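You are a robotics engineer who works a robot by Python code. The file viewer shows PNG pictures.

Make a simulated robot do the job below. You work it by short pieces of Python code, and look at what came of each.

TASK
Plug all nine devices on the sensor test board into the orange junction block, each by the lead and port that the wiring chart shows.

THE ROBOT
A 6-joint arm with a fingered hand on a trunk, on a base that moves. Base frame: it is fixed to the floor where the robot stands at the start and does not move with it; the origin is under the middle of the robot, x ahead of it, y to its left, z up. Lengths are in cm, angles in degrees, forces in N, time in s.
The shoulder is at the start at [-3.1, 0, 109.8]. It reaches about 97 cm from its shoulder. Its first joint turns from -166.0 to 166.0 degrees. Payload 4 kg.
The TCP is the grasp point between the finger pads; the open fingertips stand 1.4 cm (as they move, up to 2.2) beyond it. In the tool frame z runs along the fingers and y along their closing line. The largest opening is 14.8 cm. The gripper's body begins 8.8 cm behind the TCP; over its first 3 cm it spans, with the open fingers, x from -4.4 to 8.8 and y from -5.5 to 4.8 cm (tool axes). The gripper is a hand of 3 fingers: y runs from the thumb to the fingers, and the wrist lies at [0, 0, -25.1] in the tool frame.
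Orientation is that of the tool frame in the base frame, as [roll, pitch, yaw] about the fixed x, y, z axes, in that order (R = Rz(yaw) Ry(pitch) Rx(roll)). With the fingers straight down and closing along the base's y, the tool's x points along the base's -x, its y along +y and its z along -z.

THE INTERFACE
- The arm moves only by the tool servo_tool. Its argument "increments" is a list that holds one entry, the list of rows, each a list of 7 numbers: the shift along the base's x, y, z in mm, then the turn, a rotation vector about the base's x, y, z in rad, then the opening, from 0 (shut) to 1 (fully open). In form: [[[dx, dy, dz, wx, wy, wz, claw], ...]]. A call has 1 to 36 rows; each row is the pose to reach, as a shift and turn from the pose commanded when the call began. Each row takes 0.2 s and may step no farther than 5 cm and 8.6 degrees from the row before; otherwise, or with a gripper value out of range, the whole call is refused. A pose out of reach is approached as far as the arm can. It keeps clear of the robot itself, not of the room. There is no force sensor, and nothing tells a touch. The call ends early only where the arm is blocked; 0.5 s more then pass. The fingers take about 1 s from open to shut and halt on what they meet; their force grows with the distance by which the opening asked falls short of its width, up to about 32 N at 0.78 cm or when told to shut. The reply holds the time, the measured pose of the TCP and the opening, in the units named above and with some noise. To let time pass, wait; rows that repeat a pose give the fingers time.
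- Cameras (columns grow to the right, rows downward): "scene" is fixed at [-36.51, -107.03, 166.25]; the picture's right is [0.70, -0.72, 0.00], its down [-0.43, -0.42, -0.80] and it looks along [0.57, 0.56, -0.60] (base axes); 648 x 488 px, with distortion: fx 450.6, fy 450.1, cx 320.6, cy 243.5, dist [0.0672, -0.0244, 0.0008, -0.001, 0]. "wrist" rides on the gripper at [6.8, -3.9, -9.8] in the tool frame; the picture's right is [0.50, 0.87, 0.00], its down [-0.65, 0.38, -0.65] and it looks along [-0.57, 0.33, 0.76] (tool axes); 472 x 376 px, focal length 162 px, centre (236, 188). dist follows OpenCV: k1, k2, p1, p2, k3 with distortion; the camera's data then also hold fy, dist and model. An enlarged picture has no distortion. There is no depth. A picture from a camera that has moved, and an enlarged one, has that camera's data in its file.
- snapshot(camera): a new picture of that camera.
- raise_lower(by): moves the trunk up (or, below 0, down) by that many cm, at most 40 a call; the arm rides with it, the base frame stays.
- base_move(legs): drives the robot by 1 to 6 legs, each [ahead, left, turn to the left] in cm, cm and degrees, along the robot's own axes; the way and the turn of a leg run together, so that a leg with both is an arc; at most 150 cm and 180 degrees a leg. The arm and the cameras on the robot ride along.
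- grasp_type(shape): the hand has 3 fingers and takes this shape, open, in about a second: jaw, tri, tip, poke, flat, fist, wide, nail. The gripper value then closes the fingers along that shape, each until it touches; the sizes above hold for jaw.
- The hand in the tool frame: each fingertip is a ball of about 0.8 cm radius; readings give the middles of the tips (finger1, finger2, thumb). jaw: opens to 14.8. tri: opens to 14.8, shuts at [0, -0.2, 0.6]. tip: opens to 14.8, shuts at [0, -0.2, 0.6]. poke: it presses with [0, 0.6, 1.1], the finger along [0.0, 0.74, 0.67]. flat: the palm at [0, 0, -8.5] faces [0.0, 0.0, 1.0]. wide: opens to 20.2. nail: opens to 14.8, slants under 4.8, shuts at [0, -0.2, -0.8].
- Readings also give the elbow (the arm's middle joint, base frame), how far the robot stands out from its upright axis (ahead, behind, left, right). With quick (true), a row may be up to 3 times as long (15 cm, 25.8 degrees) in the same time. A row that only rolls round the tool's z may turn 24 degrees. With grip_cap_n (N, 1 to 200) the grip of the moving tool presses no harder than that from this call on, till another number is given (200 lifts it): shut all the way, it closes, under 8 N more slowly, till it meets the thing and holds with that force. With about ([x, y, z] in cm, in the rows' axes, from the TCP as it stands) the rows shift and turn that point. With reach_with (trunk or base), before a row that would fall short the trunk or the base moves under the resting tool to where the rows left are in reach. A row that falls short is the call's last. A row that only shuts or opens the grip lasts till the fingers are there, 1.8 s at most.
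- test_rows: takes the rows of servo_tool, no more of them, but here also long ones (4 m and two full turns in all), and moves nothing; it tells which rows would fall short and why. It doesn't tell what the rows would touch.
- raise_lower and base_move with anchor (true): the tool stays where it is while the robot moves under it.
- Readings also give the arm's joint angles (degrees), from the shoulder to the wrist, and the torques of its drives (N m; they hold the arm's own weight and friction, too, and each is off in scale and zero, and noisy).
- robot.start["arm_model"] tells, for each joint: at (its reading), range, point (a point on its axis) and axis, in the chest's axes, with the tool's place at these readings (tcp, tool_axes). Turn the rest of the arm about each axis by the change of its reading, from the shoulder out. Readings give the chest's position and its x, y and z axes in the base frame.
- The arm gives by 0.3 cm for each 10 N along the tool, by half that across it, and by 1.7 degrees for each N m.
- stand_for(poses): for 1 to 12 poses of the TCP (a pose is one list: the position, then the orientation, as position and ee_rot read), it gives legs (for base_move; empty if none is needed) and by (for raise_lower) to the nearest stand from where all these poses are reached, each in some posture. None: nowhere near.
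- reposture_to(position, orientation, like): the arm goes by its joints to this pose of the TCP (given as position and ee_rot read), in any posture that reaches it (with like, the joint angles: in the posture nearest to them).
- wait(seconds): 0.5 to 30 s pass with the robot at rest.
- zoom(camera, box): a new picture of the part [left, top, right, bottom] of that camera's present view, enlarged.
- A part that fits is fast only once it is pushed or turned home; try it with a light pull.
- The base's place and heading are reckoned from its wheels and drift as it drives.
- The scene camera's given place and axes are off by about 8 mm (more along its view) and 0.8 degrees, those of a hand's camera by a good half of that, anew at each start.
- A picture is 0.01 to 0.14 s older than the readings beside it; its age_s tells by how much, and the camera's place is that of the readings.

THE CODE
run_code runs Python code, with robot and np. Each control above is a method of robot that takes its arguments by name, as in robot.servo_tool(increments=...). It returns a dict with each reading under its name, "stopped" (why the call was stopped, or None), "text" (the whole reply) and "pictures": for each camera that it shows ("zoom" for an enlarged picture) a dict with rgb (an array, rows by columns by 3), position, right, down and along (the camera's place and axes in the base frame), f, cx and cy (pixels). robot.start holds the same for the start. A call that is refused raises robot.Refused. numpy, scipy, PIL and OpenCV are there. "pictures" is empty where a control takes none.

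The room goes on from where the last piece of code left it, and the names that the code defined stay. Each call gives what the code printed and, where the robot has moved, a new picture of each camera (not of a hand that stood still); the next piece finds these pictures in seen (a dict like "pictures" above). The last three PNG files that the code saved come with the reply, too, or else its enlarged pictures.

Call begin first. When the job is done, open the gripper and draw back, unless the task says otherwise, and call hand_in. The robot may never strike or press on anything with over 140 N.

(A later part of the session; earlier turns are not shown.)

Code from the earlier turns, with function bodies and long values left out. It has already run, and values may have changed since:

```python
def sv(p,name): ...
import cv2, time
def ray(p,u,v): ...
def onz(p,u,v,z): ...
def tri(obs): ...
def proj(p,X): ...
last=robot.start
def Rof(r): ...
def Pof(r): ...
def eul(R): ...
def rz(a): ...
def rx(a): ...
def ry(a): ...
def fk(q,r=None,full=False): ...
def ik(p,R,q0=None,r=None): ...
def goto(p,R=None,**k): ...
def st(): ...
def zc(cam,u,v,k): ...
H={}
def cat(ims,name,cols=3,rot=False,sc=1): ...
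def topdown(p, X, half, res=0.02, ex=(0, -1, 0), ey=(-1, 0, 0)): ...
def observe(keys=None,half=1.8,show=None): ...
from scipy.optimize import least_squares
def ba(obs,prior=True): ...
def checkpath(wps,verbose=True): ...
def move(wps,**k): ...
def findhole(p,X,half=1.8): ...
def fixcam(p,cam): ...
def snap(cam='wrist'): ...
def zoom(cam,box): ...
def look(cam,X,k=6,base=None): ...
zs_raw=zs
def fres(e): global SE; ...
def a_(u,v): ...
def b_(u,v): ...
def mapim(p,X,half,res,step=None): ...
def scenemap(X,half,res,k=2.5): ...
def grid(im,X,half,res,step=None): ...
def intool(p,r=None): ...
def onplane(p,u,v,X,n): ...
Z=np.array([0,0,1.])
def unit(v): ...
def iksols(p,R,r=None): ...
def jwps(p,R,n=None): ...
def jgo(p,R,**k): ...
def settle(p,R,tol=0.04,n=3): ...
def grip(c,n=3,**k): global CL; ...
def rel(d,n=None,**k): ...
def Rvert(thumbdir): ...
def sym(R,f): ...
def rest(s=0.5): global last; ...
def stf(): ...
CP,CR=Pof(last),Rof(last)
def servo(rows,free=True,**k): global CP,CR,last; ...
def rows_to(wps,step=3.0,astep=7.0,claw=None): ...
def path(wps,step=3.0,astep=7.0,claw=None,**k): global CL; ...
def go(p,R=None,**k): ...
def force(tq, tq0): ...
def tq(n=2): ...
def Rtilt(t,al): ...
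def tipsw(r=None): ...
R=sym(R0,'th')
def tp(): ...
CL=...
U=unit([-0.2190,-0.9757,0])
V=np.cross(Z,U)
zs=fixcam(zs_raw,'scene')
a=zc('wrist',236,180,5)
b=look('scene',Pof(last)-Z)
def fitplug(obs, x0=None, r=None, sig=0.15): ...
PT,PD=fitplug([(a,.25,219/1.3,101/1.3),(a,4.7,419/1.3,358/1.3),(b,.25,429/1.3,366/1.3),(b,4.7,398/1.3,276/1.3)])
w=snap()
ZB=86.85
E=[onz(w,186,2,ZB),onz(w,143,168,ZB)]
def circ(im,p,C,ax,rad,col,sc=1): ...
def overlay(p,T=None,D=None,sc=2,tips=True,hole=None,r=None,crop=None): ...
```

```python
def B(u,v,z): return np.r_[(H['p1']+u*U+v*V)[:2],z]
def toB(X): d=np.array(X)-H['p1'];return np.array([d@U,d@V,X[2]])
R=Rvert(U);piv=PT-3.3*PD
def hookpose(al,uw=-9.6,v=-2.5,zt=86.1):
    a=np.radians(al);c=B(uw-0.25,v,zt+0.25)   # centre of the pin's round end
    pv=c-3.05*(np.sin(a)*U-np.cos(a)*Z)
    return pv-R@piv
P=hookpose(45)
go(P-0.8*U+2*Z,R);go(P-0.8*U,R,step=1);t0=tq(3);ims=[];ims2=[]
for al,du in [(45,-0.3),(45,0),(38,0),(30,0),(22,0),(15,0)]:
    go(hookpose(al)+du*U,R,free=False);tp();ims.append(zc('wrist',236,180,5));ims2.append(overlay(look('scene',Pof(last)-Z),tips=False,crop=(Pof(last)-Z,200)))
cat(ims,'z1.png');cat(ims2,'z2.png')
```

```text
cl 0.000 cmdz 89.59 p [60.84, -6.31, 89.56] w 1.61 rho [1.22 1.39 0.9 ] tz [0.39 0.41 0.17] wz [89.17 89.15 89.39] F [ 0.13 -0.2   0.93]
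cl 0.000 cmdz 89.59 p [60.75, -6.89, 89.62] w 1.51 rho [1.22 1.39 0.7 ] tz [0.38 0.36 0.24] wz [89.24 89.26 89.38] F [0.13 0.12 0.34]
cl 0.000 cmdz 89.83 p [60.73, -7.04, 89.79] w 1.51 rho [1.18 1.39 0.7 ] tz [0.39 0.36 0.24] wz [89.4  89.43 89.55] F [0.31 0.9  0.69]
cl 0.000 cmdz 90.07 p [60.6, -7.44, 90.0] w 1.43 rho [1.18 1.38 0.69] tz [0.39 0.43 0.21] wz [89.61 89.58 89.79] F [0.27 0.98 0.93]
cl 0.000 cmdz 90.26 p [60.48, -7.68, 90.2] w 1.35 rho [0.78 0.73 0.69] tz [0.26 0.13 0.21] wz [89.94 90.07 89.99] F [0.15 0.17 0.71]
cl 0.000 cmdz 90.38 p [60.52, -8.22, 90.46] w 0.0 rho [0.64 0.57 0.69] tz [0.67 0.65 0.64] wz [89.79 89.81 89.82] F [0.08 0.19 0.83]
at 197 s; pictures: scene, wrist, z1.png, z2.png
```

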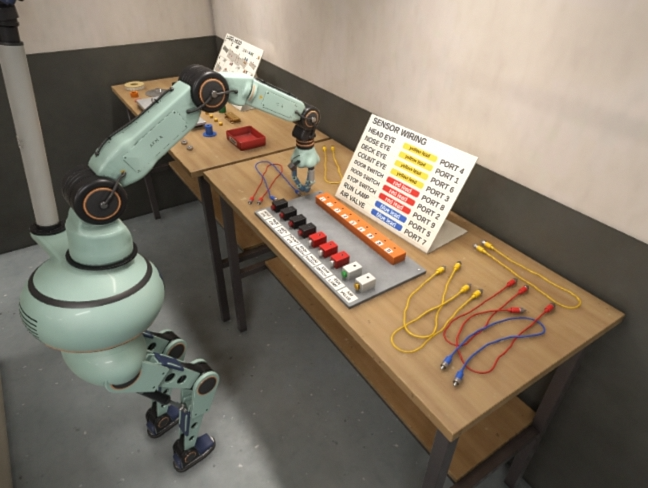

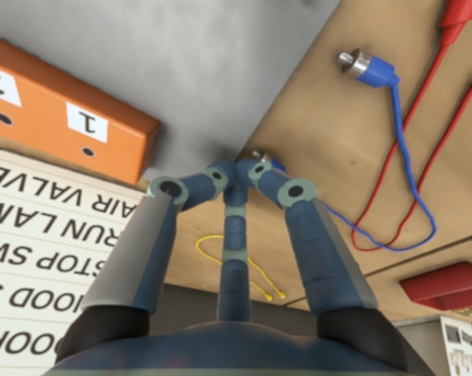

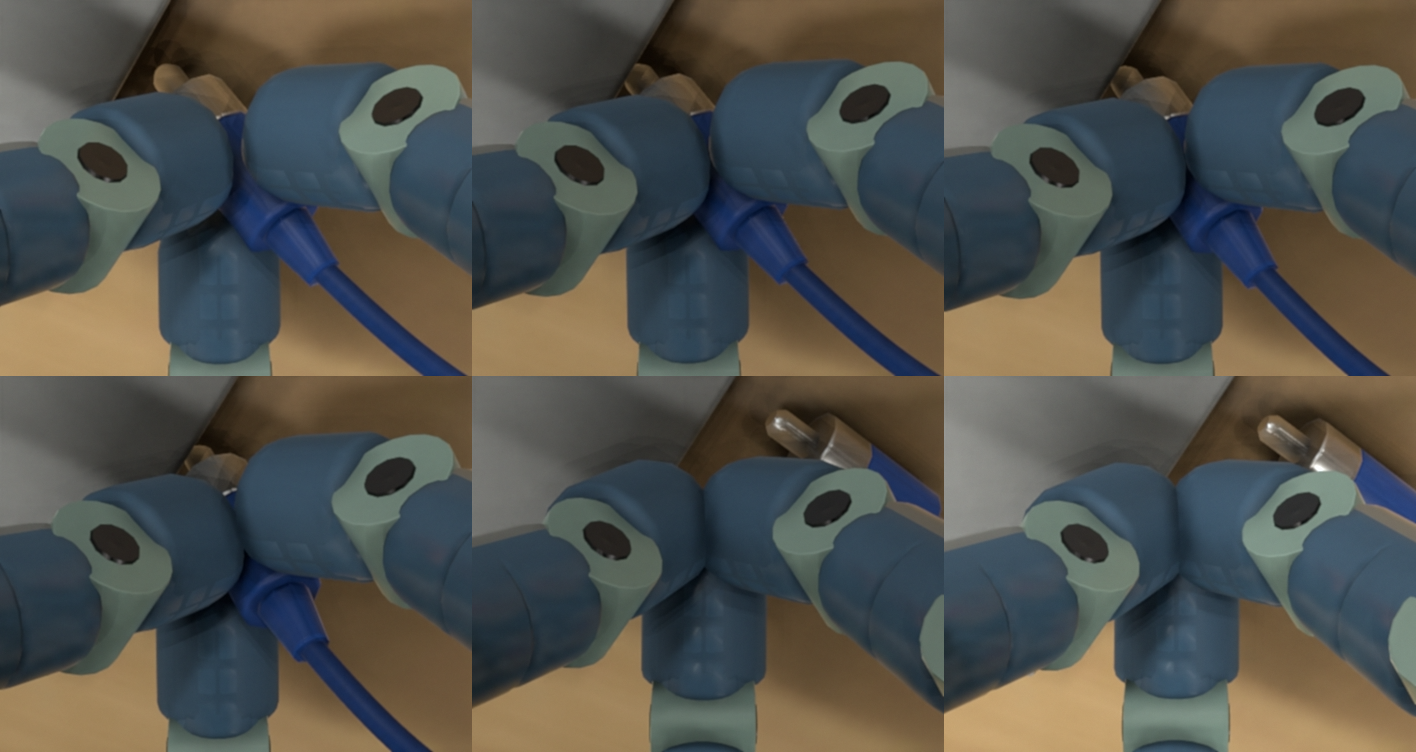

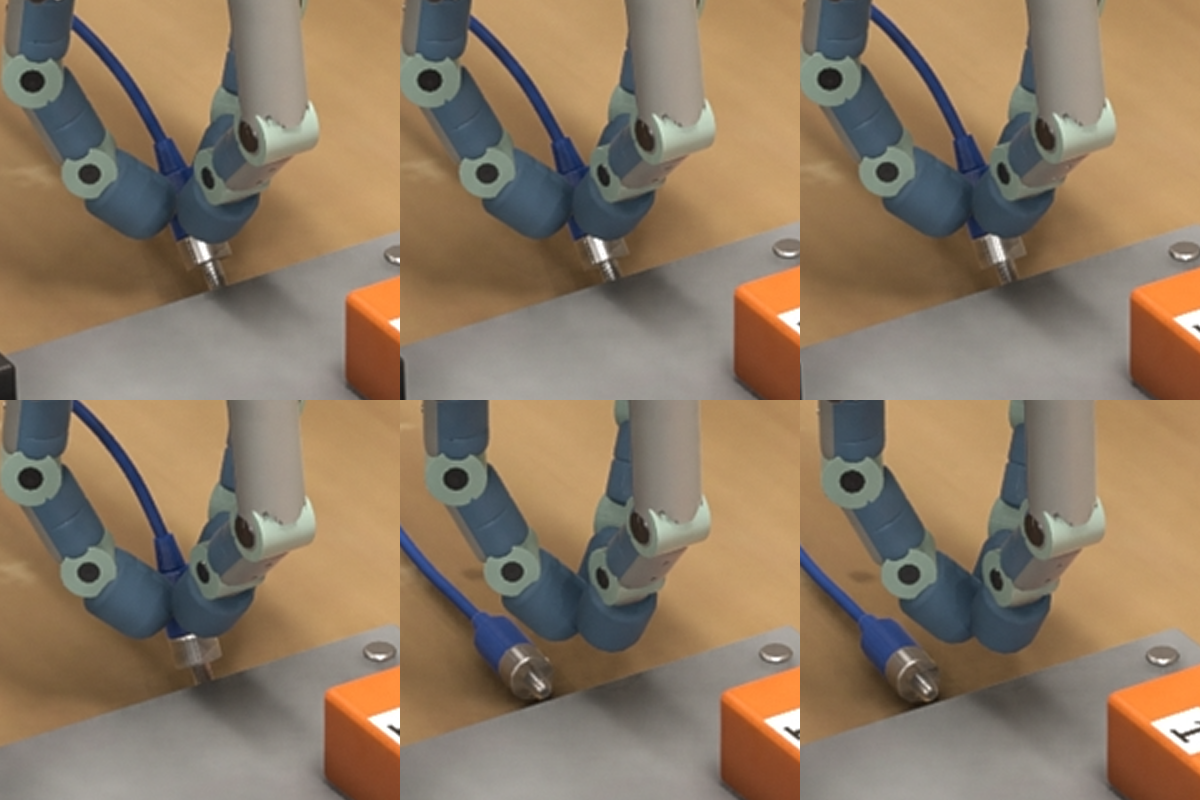

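```python
from scipy.optimize import minimize
ZT=85.78;ZA=86.5
def colmask(rgb,col):
    a=cv2.GaussianBlur(rgb.astype(np.float32),(0,0),0.7)+4;r,g,b=a[...,0],a[...,1],a[...,2]
    if col=='b': s=np.minimum((b/g-1.45)/0.08,(b/r-1.6)/0.1)
    elif col=='r': s=np.minimum((r/g-1.8)/0.12,(r/b-1.8)/0.12)
    else: s=np.minimum((g/b-2.05)/0.15,(g/r-0.6)/0.04)
    return 1/(1+np.exp(-np.clip(s,-20,20)))
def projn(p,X):
    d=X-p['position'];w=d@p['along'];return np.stack([p['cx']+p['f']*(d@p['right'])/w,p['cy']+p['f']*(d@p['down'])/w],-1)
_th=np.linspace(0,2*np.pi,24,endpoint=False)
def frus(p,T,D,s0,r0,s1,r1):
    e1=unit(np.cross(D,[0.3,0.8,0.52]));e2=np.cross(D,e1);c=np.cos(_th)[:,None]*e1+np.sin(_th)[:,None]*e2
    return cv2.convexHull(np.round(projn(p,np.r_[T-s0*D+r0*c,T-s1*D+r1*c])*16).astype(np.int32))
def silh(p,T,D):
    m=np.zeros(p['rgb'].shape[:2],np.uint8)
    front=(p['position']-(T-1.9*D))@D>0
    if not front: pass
    cv2.fillConvexPoly(m,frus(p,T,D,1.9,.7,3.7,.7),255,cv2.LINE_AA,4);cv2.fillConvexPoly(m,frus(p,T,D,3.7,.4,4.7,.27),255,cv2.LINE_AA,4)
    if front: cv2.fillConvexPoly(m,frus(p,T,D,1.0,.72,1.9,.72),0,cv2.LINE_AA,4)
    return m
def drawplug(im,p,T,D,sc=1,col=(0,255,0)):
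    for a in [(0.05,.15,0.25,.25),(0.25,.25,1,.25),(1,.72,1.9,.72),(1.9,.7,3.7,.7),(3.7,.4,4.7,.27)]:
        cv2.polylines(im,[np.round((frus(p,T,D,*a)+8)*sc-8).astype(np.int32)],True,col,1,cv2.LINE_AA,4)
    return im
def hd(a): return np.array([np.cos(a),np.sin(a),0])
def findplug(p,c0,col,rad=2.5,z=None):
    # plug lying flat; c0 ~ middle of the coloured body
    z=z or ZA;L=colmask(p['rgb'],col);q=dict(p);q['rgb']=L;res=0.05
    im,P=topdown(q,[c0[0],c0[1],z],rad+3,res);im=im-0.5
    n=44;yy,xx=np.mgrid[-n:n+1,-n:n+1]*res;best=(-1e9,)
    near=np.hypot(P[...,0]-c0[0],P[...,1]-c0[1])<rad
    for a in np.radians(np.arange(0,360,10)):
        al=-yy*np.cos(a)-xx*np.sin(a);la=np.abs(yy*np.sin(a)-xx*np.cos(a))
        K=((np.abs(al)<.9)&(la<.7))*1.0+((al<-.9)&(al>-2.1)&(la<.3))*2.0-((al>1.1)&(al<2.1)&(la<.5))*1.0
        sc=cv2.filter2D(im,-1,K.astype(np.float32));sc[~near]=-1e9;i=np.unravel_index(sc.argmax(),sc.shape)
        if sc[i]>best[0]: best=(sc[i],P[i],a)
    Lm=L-0.5
    def f(x): D=hd(x[2]/3);return -(silh(p,np.r_[x[:2],z]+2.8*D,D)*Lm).sum()/255
    x=np.r_[best[1][:2],best[2]*3]
    for it in range(2): x=minimize(f,x,method='Nelder-Mead',options=dict(initial_simplex=np.r_[[x],x+np.eye(3)*0.2],xatol=0.005,fatol=0.1)).x
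    D=hd(x[2]/3);T=np.r_[x[:2],z]+2.8*D;m=silh(p,T,D)
    return T,D,float((m*L).sum()/max(m.sum(),1))
def locate(c0,col,rad=2.5,k=3.5,cam='wrist'):
    c0=np.array([c0[0],c0[1],ZA]);p=look(cam,c0,k);T,D,s=findplug(p,c0,col,rad)
    print('plug',col,'tip',T,'dir %.1f'%np.degrees(np.arctan2(D[1],D[0])),'fit %.2f'%s)
    return T,D,s,drawplug(p['rgb'].copy(),p,T,D)
go(CP+[0,2,7],R,claw=0.6);rest()
r1=locate([60,-5],'b',3);r2=locate([55.5,-1],'b',2.5);r3=locate([47,0],'r',2.5)
cat([r1[3],r2[3],r3[3]],'z1.png')
```

```text
plug b tip [59.19 -7.1  86.5 ] dir -108.2 fit 0.85
plug b tip [53.72 -1.02 86.5 ] dir 6.9 fit 0.94
plug r tip [44.93 -1.02 86.5 ] dir -147.5 fit 0.95
at 198 s; pictures: scene, wrist, z1.png
```

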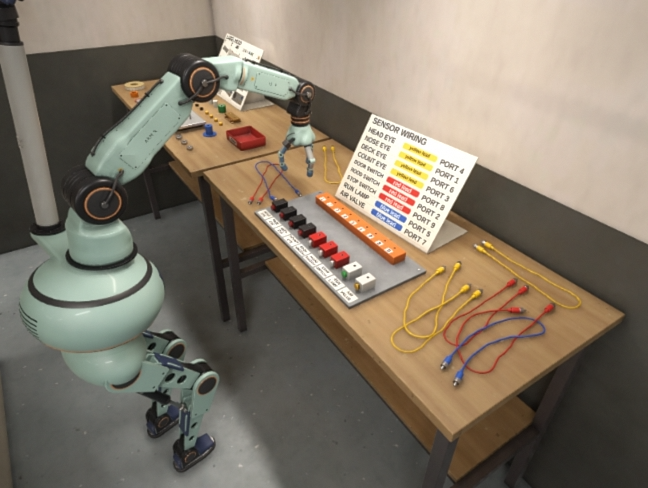

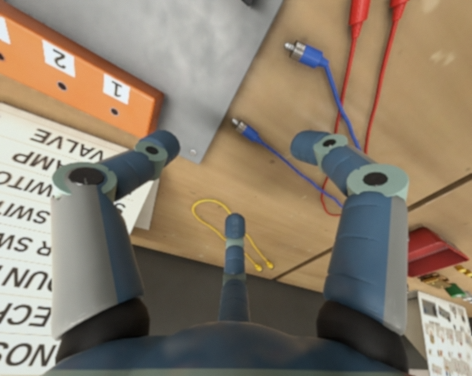

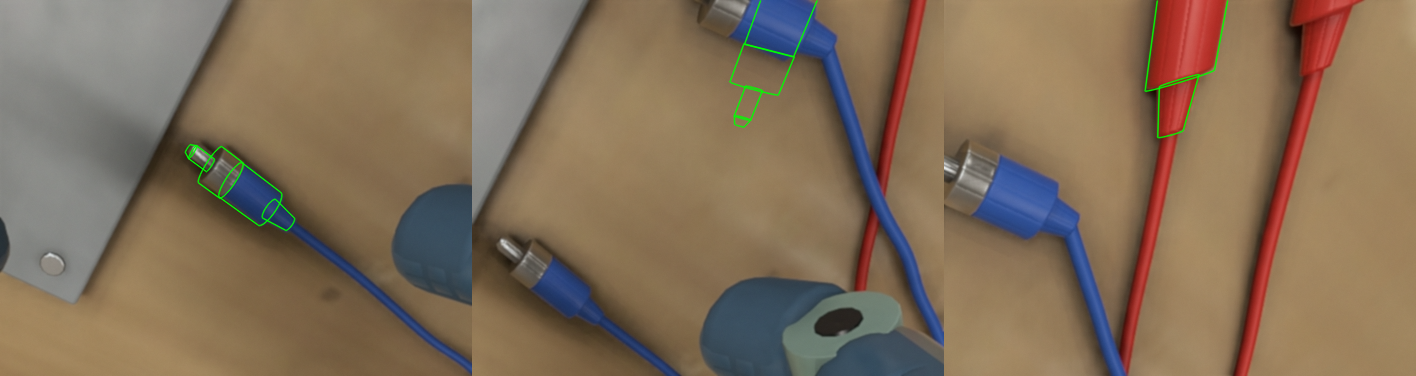

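```python
def tiltpick(T,D,f='th',al=40,s=3.55,cap=8,lift=4,show=True):
    global t0,CL
    R=sym(Rtilt(D,al),f);P=T-s*D;P[2]=87.35
    assert iksols(P,R) is not None,'no ik'
    jgo(P+[0,0,7],R,claw=0.2,grip_cap_n=cap);go(P+[0,0,2.4],R);rest()
    return P,R
def tiltclose(P,R,lift=4):
    global t0,CL
    go(P+[0,0,1.0],R,step=0.7);t0=tq(2)
    grip(0.15,n=2);rel([0,0,P[2]+0.3-CP[2]],free=False)
    for c_,dz in [(0.125,.15),(0.10,.05),(0.06,0)]:
        CL=c_;servo([[0,0,(P[2]+dz-CP[2])*10,0,0,0,CL]]*2,free=False)
    tp()
    rel([0,0,lift],n=6,free=False);rest();tp()
T,D=r1[:2]
P,R=tiltpick(T,D);r=locate(T-2.8*D,'b',1.0,4);cat([r[3],look('scene',T)],'z1.png');print(P,r[0]-3.55*r[1])
```

```text
plug b tip [59.21 -7.14 86.5 ] dir -108.0 fit 0.74
[60.3  -3.73 87.35] [60.31 -3.77 86.5 ]
at 202 s; pictures: scene, wrist, z1.png
```

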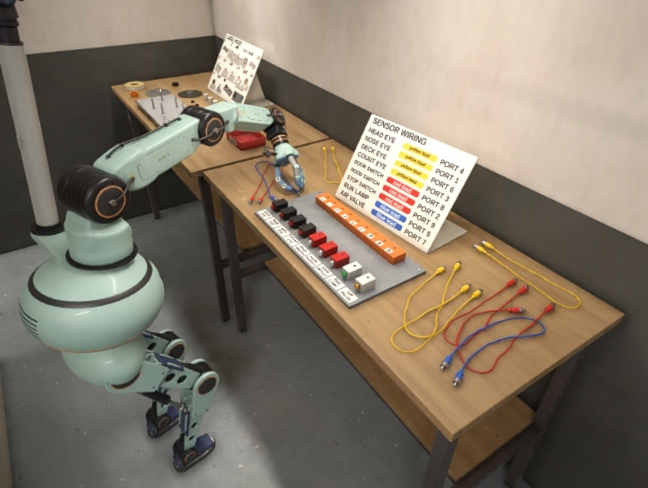

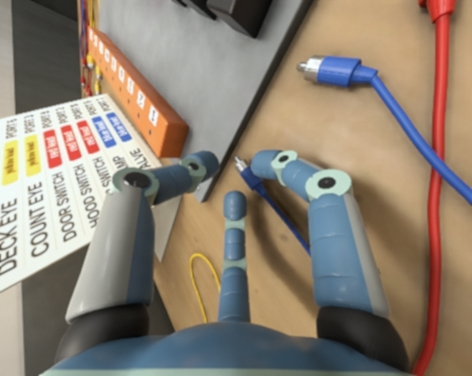

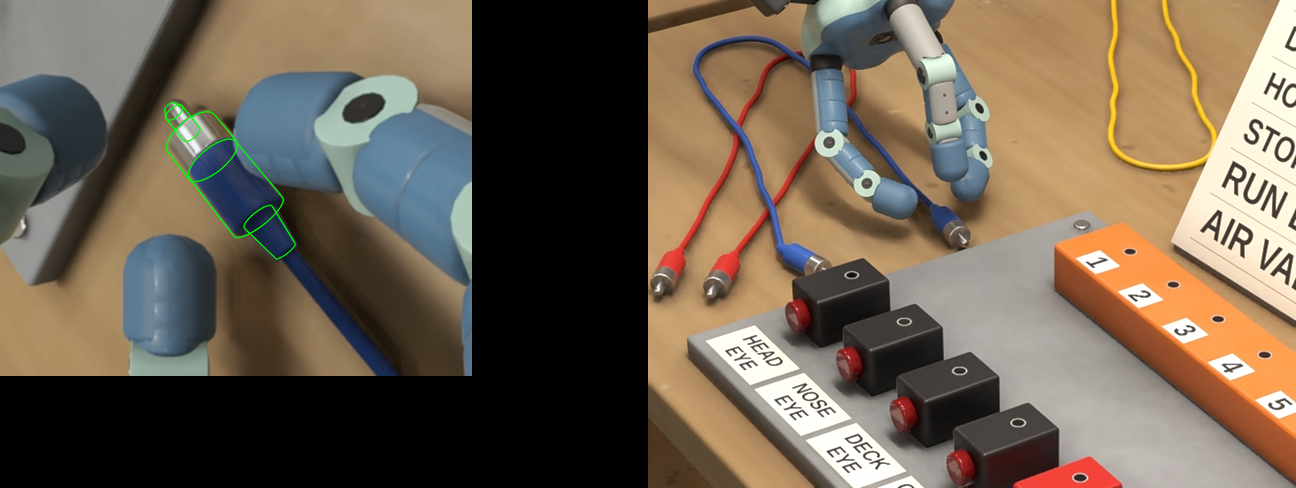

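```python
tiltclose(P,R)
def Rins(D,lean):
    # tool frame that puts the held axis D straight down, the hand leaning toward `lean`
    n=unit(np.array([0,0,1.])-D[2]*D);l=-unit(np.r_[lean[:2],0])
    return np.array([-Z,l,np.cross(-Z,l)]).T@np.array([D,n,np.cross(D,n)])
PT=np.array([0.05,-1.4,3.45]);PD=unit([0,-.68,.73])
go(CP+[0,0,4]);
Ri=Rins(PD,-V+0.4*U);Pi=H['p1']+2.5*Z-Ri@PT;print(iksols(Pi,Ri))
jgo(CP+[-1,-3,1],Rvert(U));jgo(Pi+2*Z,Ri);go(Pi,Ri);rest();tp()
a=zc('wrist',236,180,5);b=look('scene',H['p1']+2*Z)
cat([overlay(a,tips=False,hole=H['p1']),overlay(b,sc=4,tips=False,hole=H['p1'],crop=(H['p1']+2*Z,370))],'z1.png')
```

```text
cl 0.060 cmdz 87.35 p [60.37, -3.56, 87.38] w 1.35 rho [1.34 1.31 0.99] tz [0.48 0.53 0.38] wz [86.88 86.75 87.9 ] F [-0.1   1.24  3.67]
cl 0.060 cmdz 91.35 p [60.37, -3.82, 91.3] w 1.23 rho [1.28 1.3  0.81] tz [0.45 0.43 0.32] wz [90.64 90.6  91.72] F [0.17 0.09 0.14]
[  25.49   27.55    0.    103.54   85.27   25.72 -108.76]
cl 0.060 cmdz 95.90 p [59.52, -18.37, 95.76] w 1.26 rho [1.26 1.23 0.85] tz [0.56 0.52 0.32] wz [95.61 95.61 94.95] F [-12.74   0.94  12.76]
at 221 s; pictures: scene, wrist, z1.png
```

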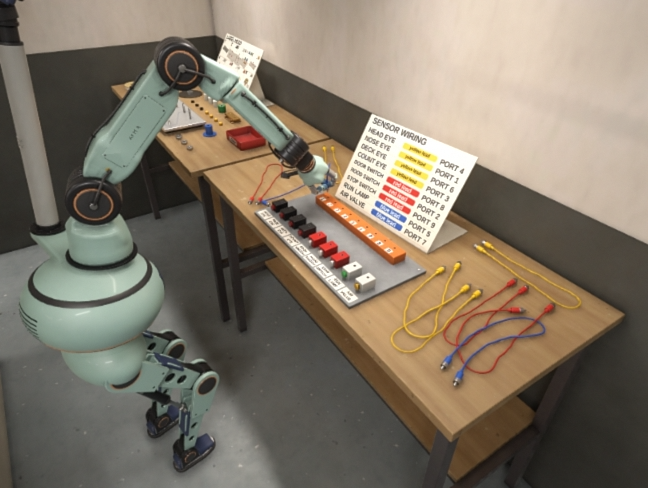

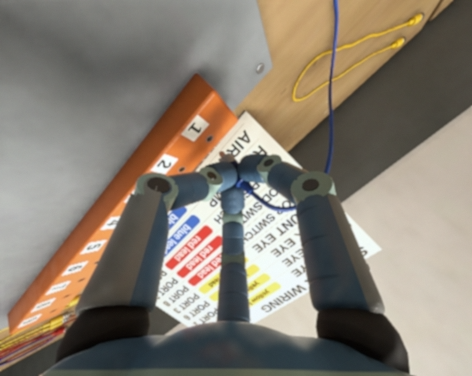

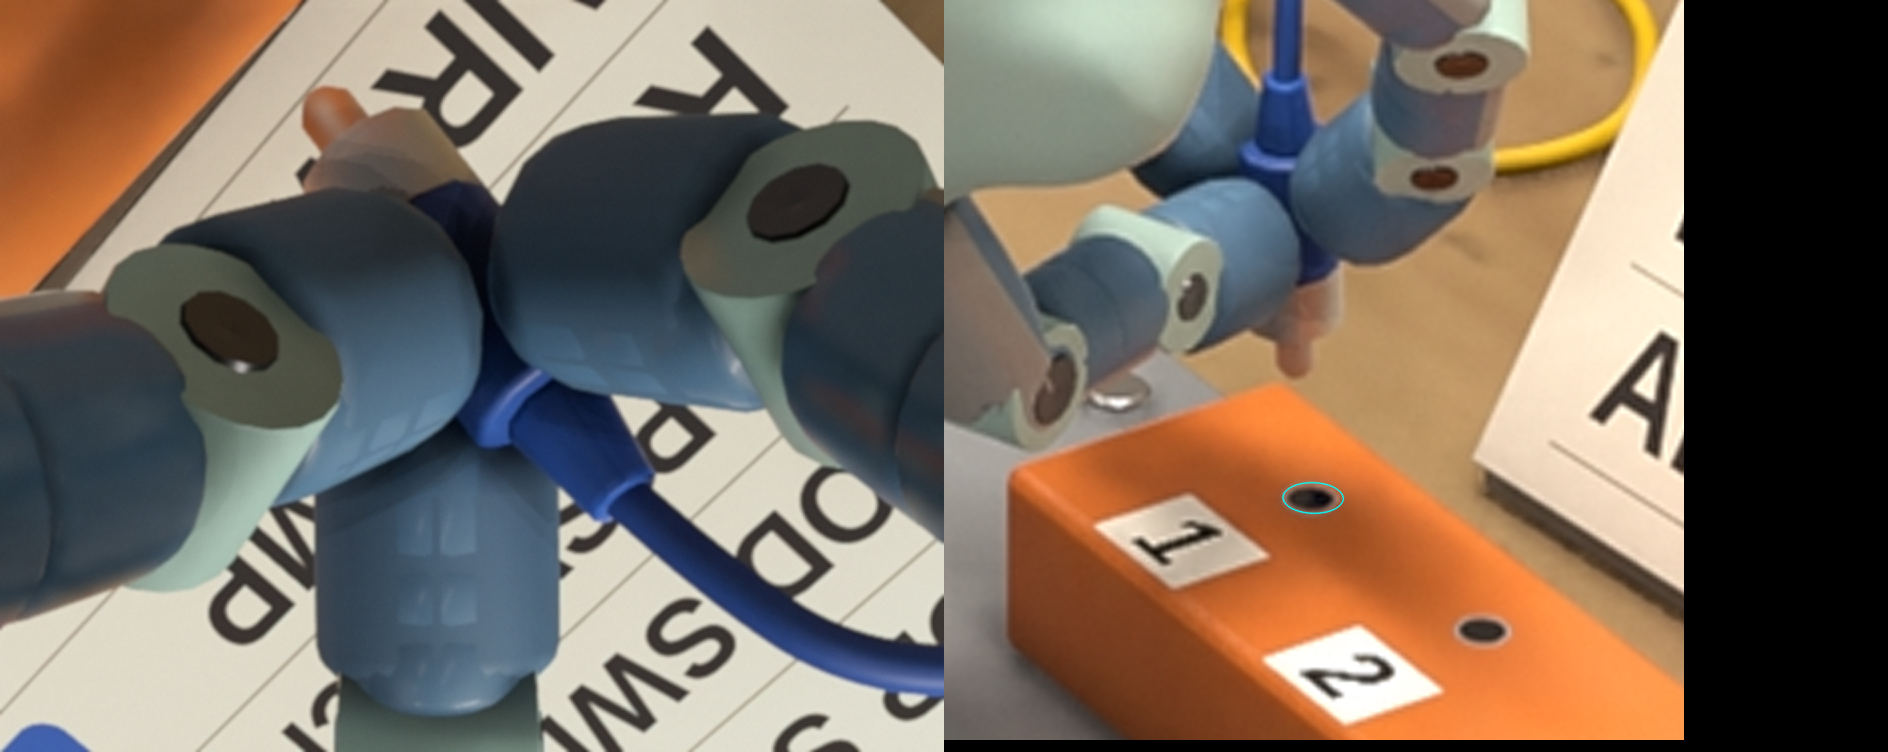

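```python
hp=proj(b,H['p1'])
def sb(u,v): return hp+(np.array([u,v])-[1313,498])/4
PT,PD=fitplug([(a,.25,332/2,116/2),(a,4.7,627/2,499/2),(b,.25,*sb(1294,362)),(b,4.7,*sb(1286,82))])
print('axis world',Rof(last)@PD,'tip world',Pof(last)+Rof(last)@PT-H['p1'])
Ri=Rins(PD,-V+0.4*U);Pi=H['p1']+0.5*Z-Ri@PT
go(Pi+1.5*Z,Ri);go(Pi,Ri,step=0.7);rest()
def two(hole,name='z1.png',k=6):
    global a,b
    w=snap();a=zc('wrist',*proj(w,Pof(last)+Rof(last)@(PT-1.0*PD)),k);b=look('scene',hole+1.5*Z)
    cat([overlay(a,PT,PD,tips=False,hole=hole),overlay(b,PT,PD,sc=4,tips=False,hole=hole,crop=(hole+1.5*Z,370))],name)
two(H['p1']);st()
```

```text
tip [ 0.07 -1.8   3.56] axis [-0.01 -0.63  0.78] alpha 39.0 s3 [0.11 0.09 1.23] off [-0.1  0. ] cost 0.4
axis world [ 0.07 -0.   -1.  ] tip world [-0.21  0.07  1.98]
t 223.3 p [59.95, -18.32, 94.36] rot [141.1, -0.8, 97.9] w 1.28 q [24.3, 29.8, 0.0, 100.1, 74.0, 24.2, -96.0] base [-0.04, 0.28, -0.2]
at 223 s; pictures: scene, wrist, z1.png
```

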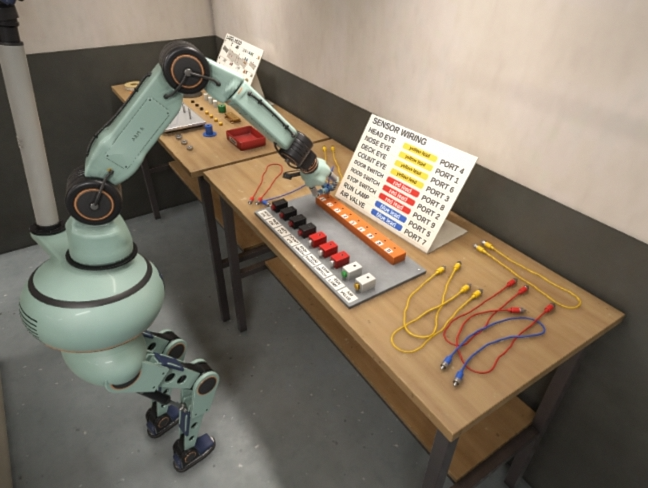

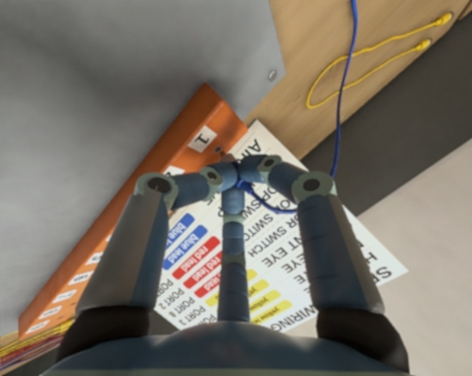

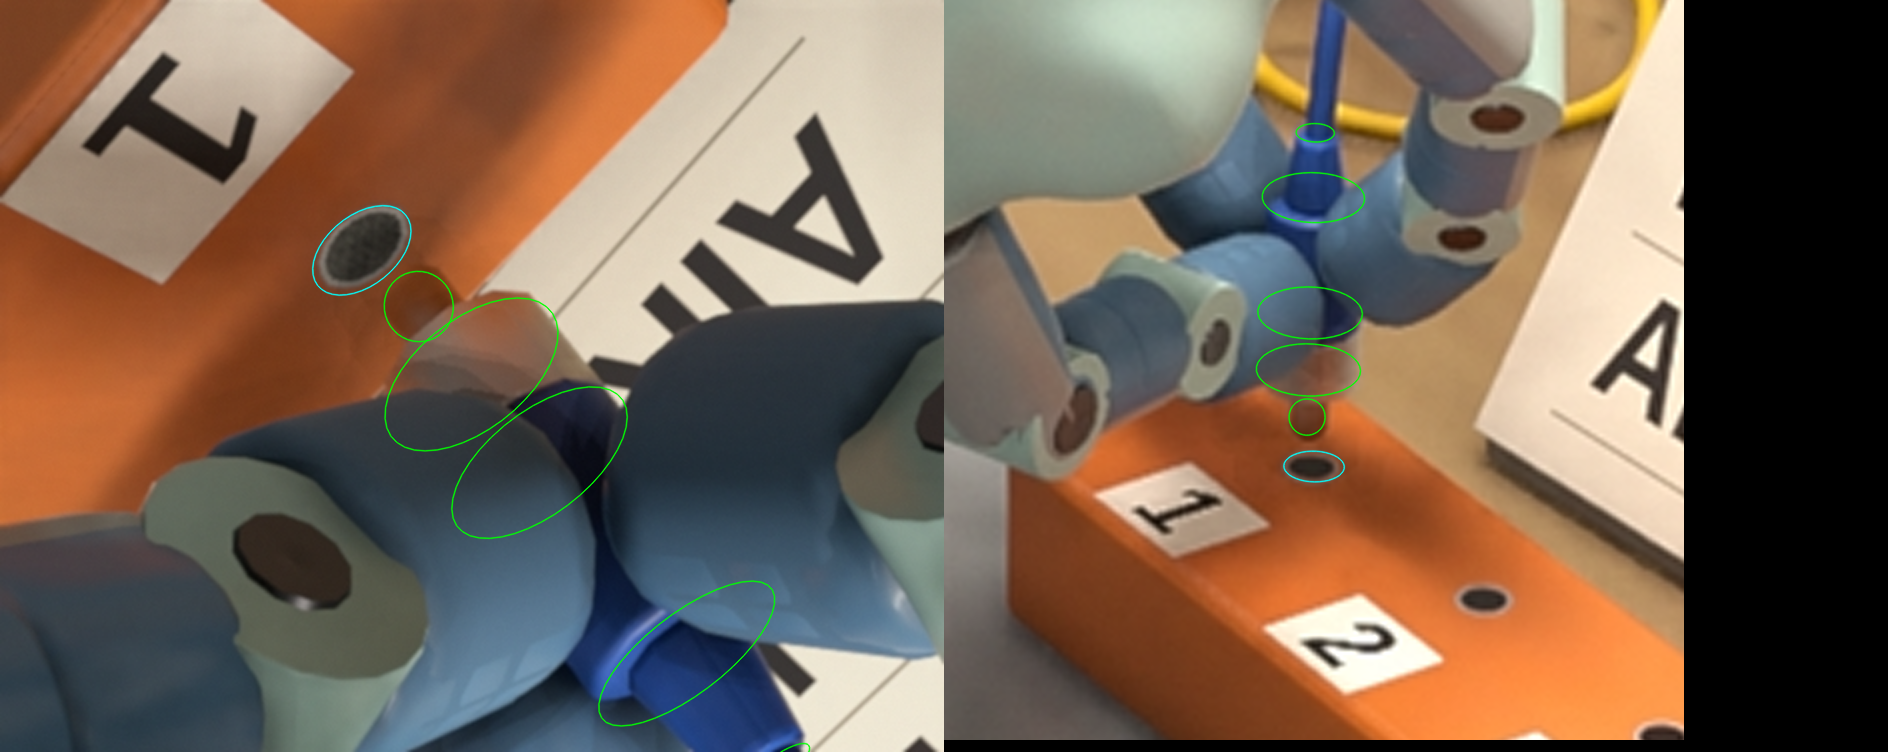

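```python
t0=tq(3);ims=[];ims2=[]
for i in range(7):
    rel([0,0,-0.2],free=False);F=force(tq(3),t0);tipw=Pof(last)+Rof(last)@PT-H['p1']
    print('cmd %.2f'%((CP+CR@PT-H['p1'])[2]),'tip',tipw,'F',F,np.hypot(*np.array(last['fingertips'])[:,:2].T))
    ims.append(zc('wrist',226,165,6));ims2.append(overlay(look('scene',H['p1']+1.5*Z),tips=False,sc=3,crop=(H['p1']+1.5*Z,160)))
    if F[2]>4: break
cat(ims,'z1.png',cols=4,sc=0.8);cat(ims2,'z2.png',cols=4)
```

```text
cmd 0.31 tip [0.   0.   0.19] F [-0.15  0.02 -0.12] [1.25 1.26 0.84]
cmd 0.11 tip [ 0.01 -0.1  -0.03] F [ 0.2  -0.01 -0.  ] [1.25 1.26 0.68]
cmd -0.09 tip [ 0.04  0.06 -0.27] F [ 0.68 -0.28  1.62] [1.25 1.09 0.68]
cmd -0.29 tip [ 0.02 -0.01 -0.29] F [ 0.61 -0.24  2.82] [1.29 1.09 0.68]
cmd -0.49 tip [-0.08 -0.12 -0.57] F [ 0.87 -0.    2.37] [1.16 1.09 0.69]
cmd -0.69 tip [-0.05  0.02 -0.82] F [ 1.03 -0.02 -0.46] [1.1  1.15 1.22]
cmd -0.89 tip [-0.1  -0.1  -1.04] F [ 1.04 -0.03 -0.44] [1.1  1.15 1.22]
at 236 s; pictures: scene, wrist, z1.png, z2.png
```

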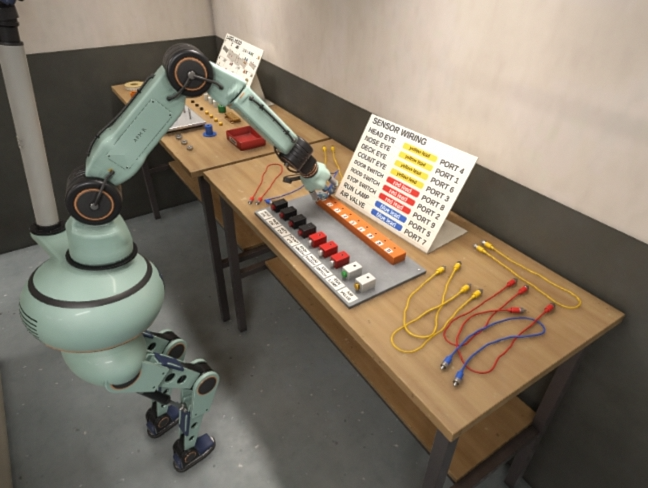

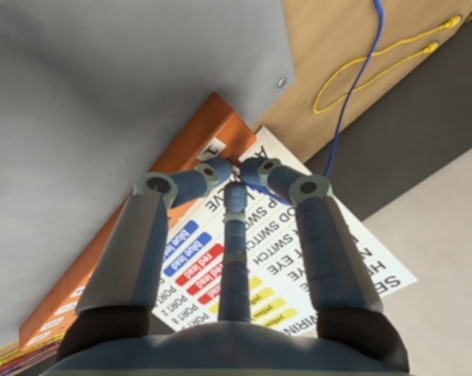

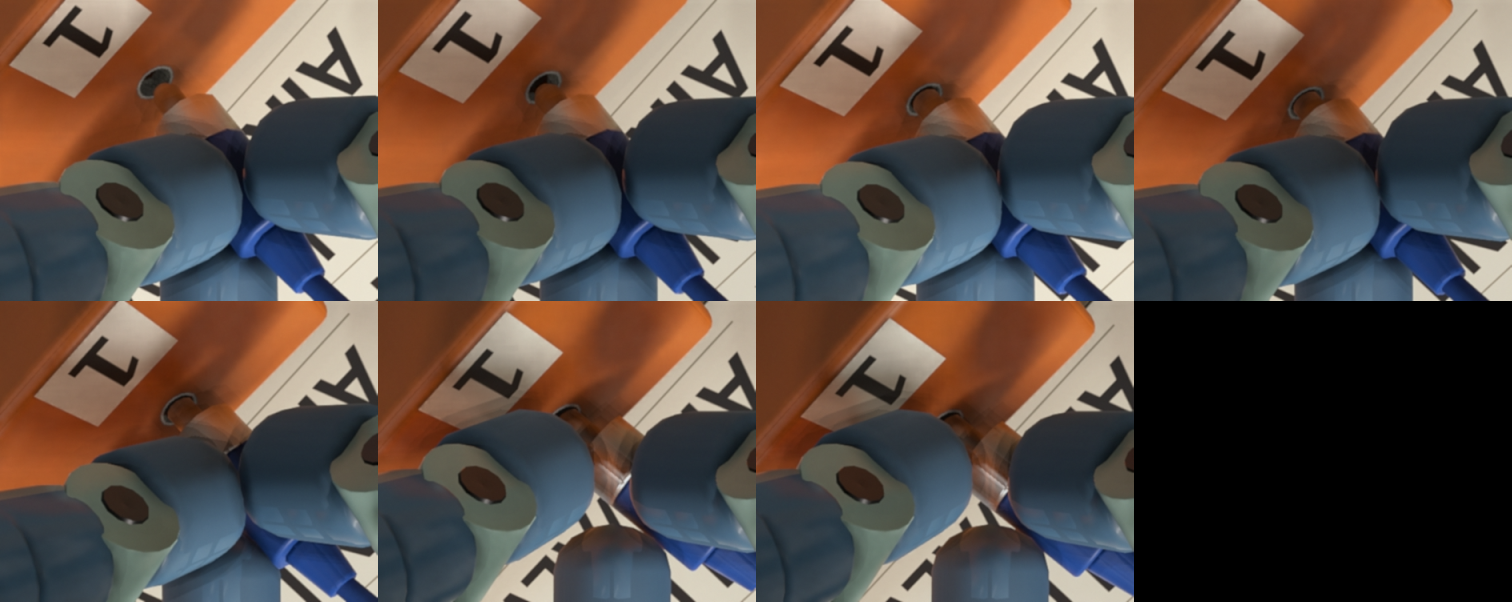

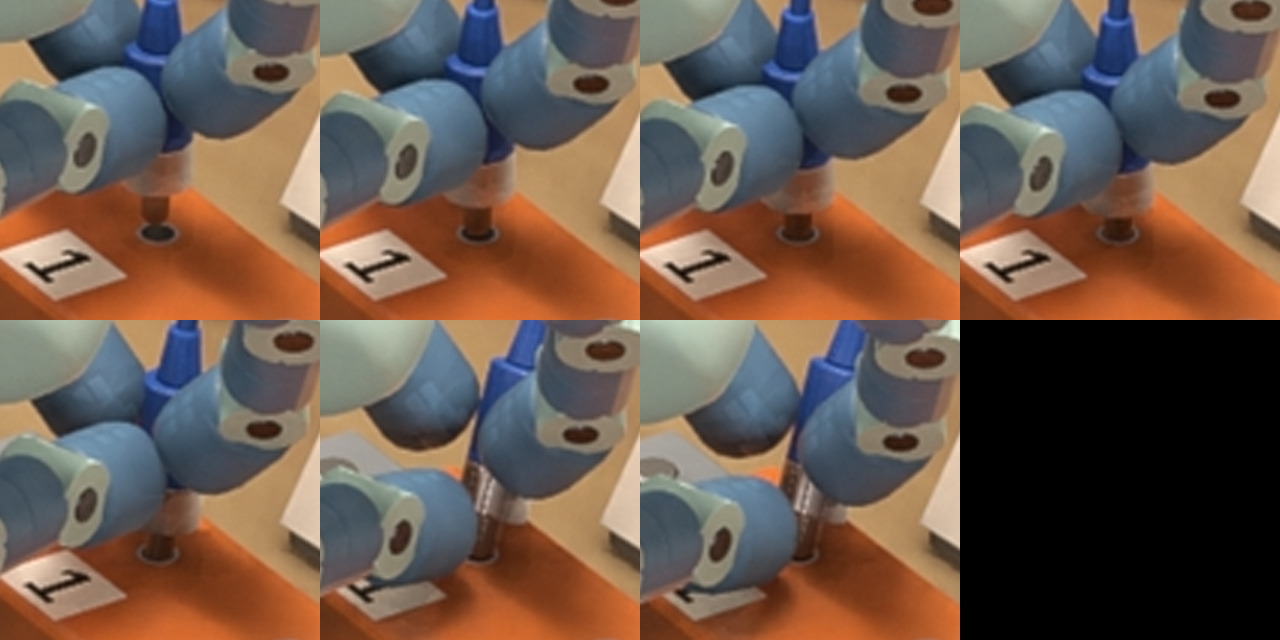

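```python
l=unit(-V+0.4*U)
go(CP+2.5*l+0.5*Z,step=0.6,claw=0.2);rest()
a=look('wrist',H['p1']+2*Z,3.5);b=look('scene',H['p1']+2*Z)
cat([overlay(a,tips=False,hole=H['p1']),overlay(b,sc=2,tips=False,hole=H['p1'],crop=(H['p1']+2*Z,370))],'z1.png')
```

```text
at 238 s; pictures: scene, wrist, z1.png
```

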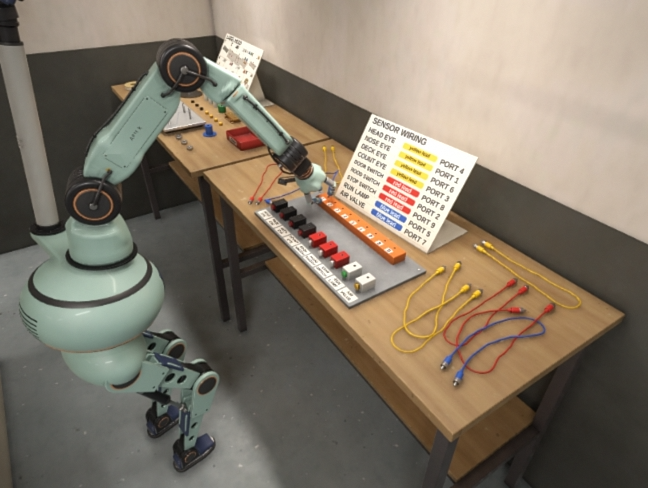

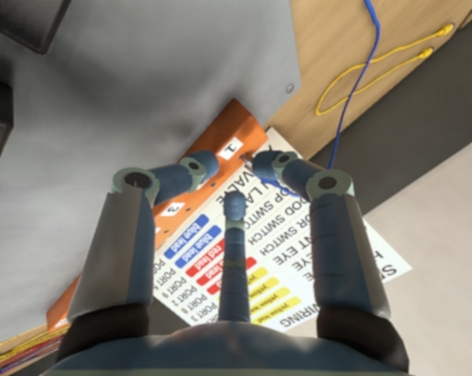

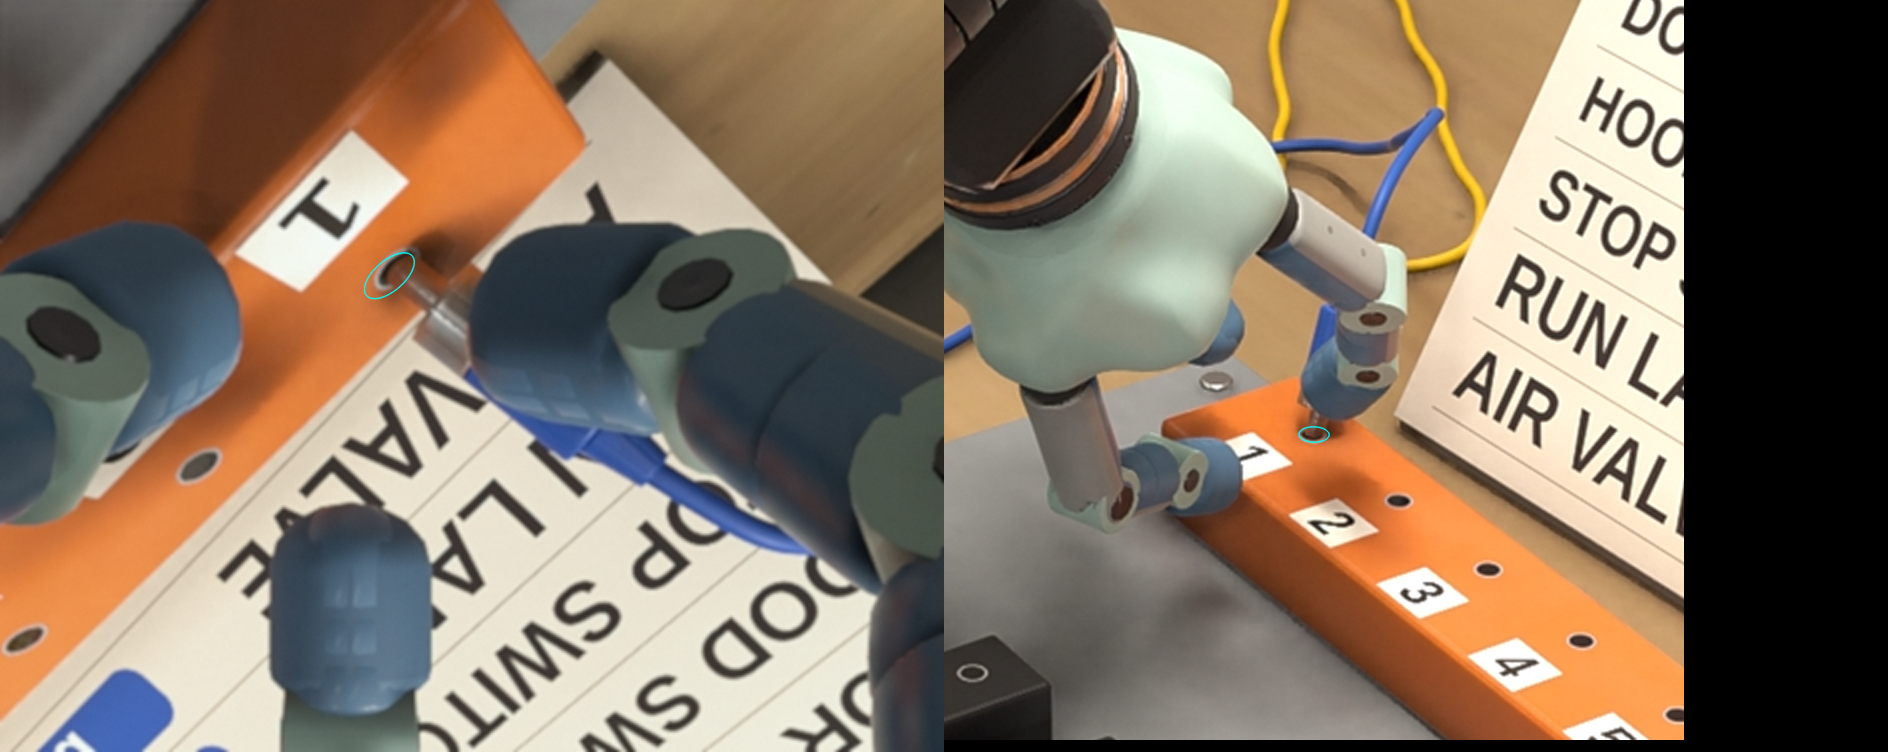

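```python
a0,r0=a,last
R=Rvert(-V)
go(CP+1.5*l+1.0*Z,step=1);jgo(H['p1']-5*V+4.5*Z,R,claw=0.3);rest()
a=look('wrist',H['p1']+2*Z,4);b=look('scene',H['p1']+2*Z)
cat([overlay(a,tips=False,hole=H['p1']),overlay(b,sc=2,tips=False,hole=H['p1'],crop=(H['p1']+2*Z,370))],'z1.png')
```

```text
at 242 s; pictures: scene, wrist, z1.png
```

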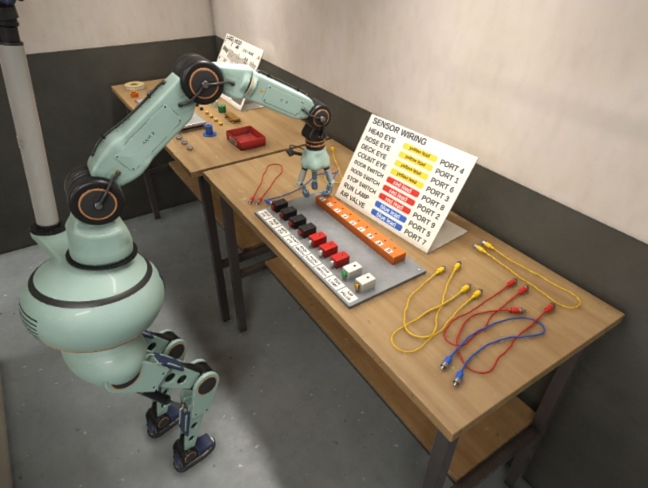

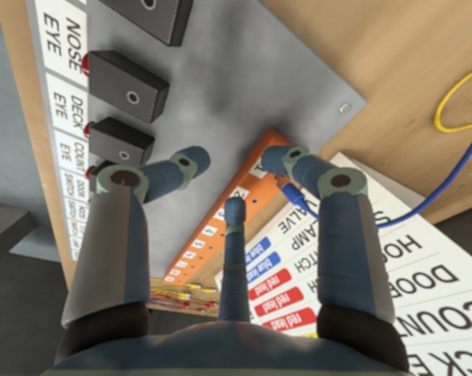

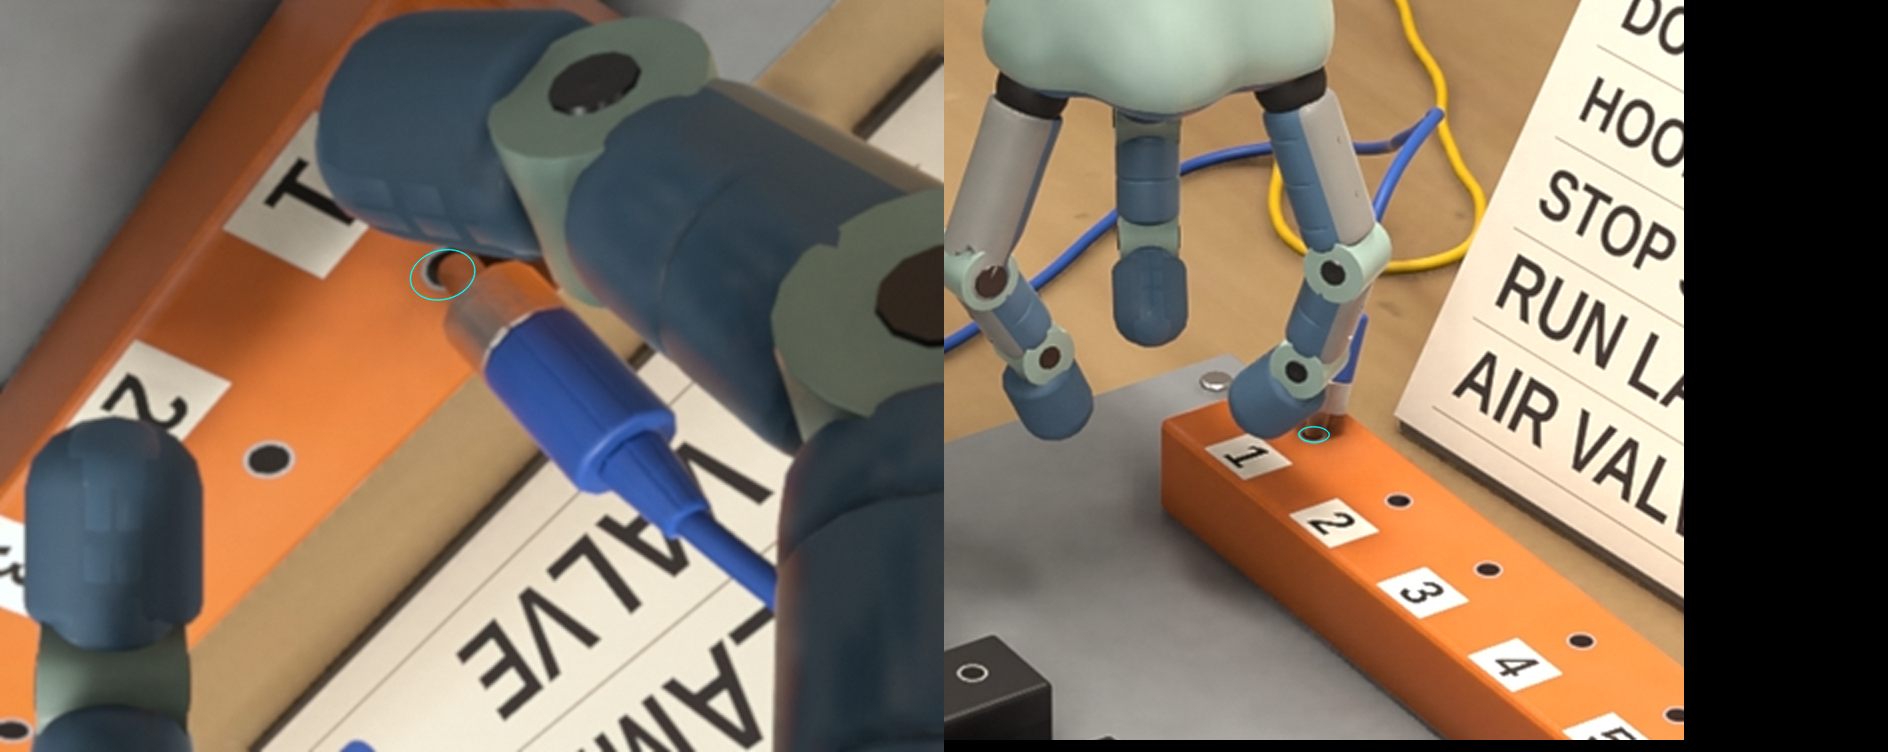

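```python
E,e=tri([(a0,653/2,470/2),(a,690/2,520/2)]);C,e2=tri([(a0,402/2,270/2),(a,455/2,272/2)])
print(toB(E),e,toB(C),e2)
C=H['p1']+0.05*Z;D=unit(C-E);print('tilt',np.degrees(np.arccos(-D[2])),np.linalg.norm(C-E))
G=C-(3.0-0.25)*D   # grip station s=3
P=G+1.05*Z;print(toB(P))
go(P-4*V,R,claw=0.27);go(P,R,step=1);rest();t0=tq(2)
a1=zc('wrist',236,180,4);b1=look('scene',H['p1']+2*Z)
grip(0,n=2,grip_cap_n=8);rest();tp()
cat([a1,b1,zc('wrist',236,180,4),look('scene',H['p1']+2*Z)],'z1.png',cols=2)
```

```text
[-0.83  1.82 94.06] [0.01, 0.01] [-0.17  0.08 90.01] [0.02, 0.02]
tilt 26.21296601285461 4.523216271087275
[-0.51  1.1  93.52]
cl 0.000 cmdz 93.55 p [61.9, -17.95, 93.7] w 0.86 rho [1.38 1.36 1.1 ] tz [0.55 0.53 0.62] wz [93.15 93.17 93.08] F [-0.71 -0.57 -1.12]
at 247 s; pictures: scene, wrist, z1.png
```

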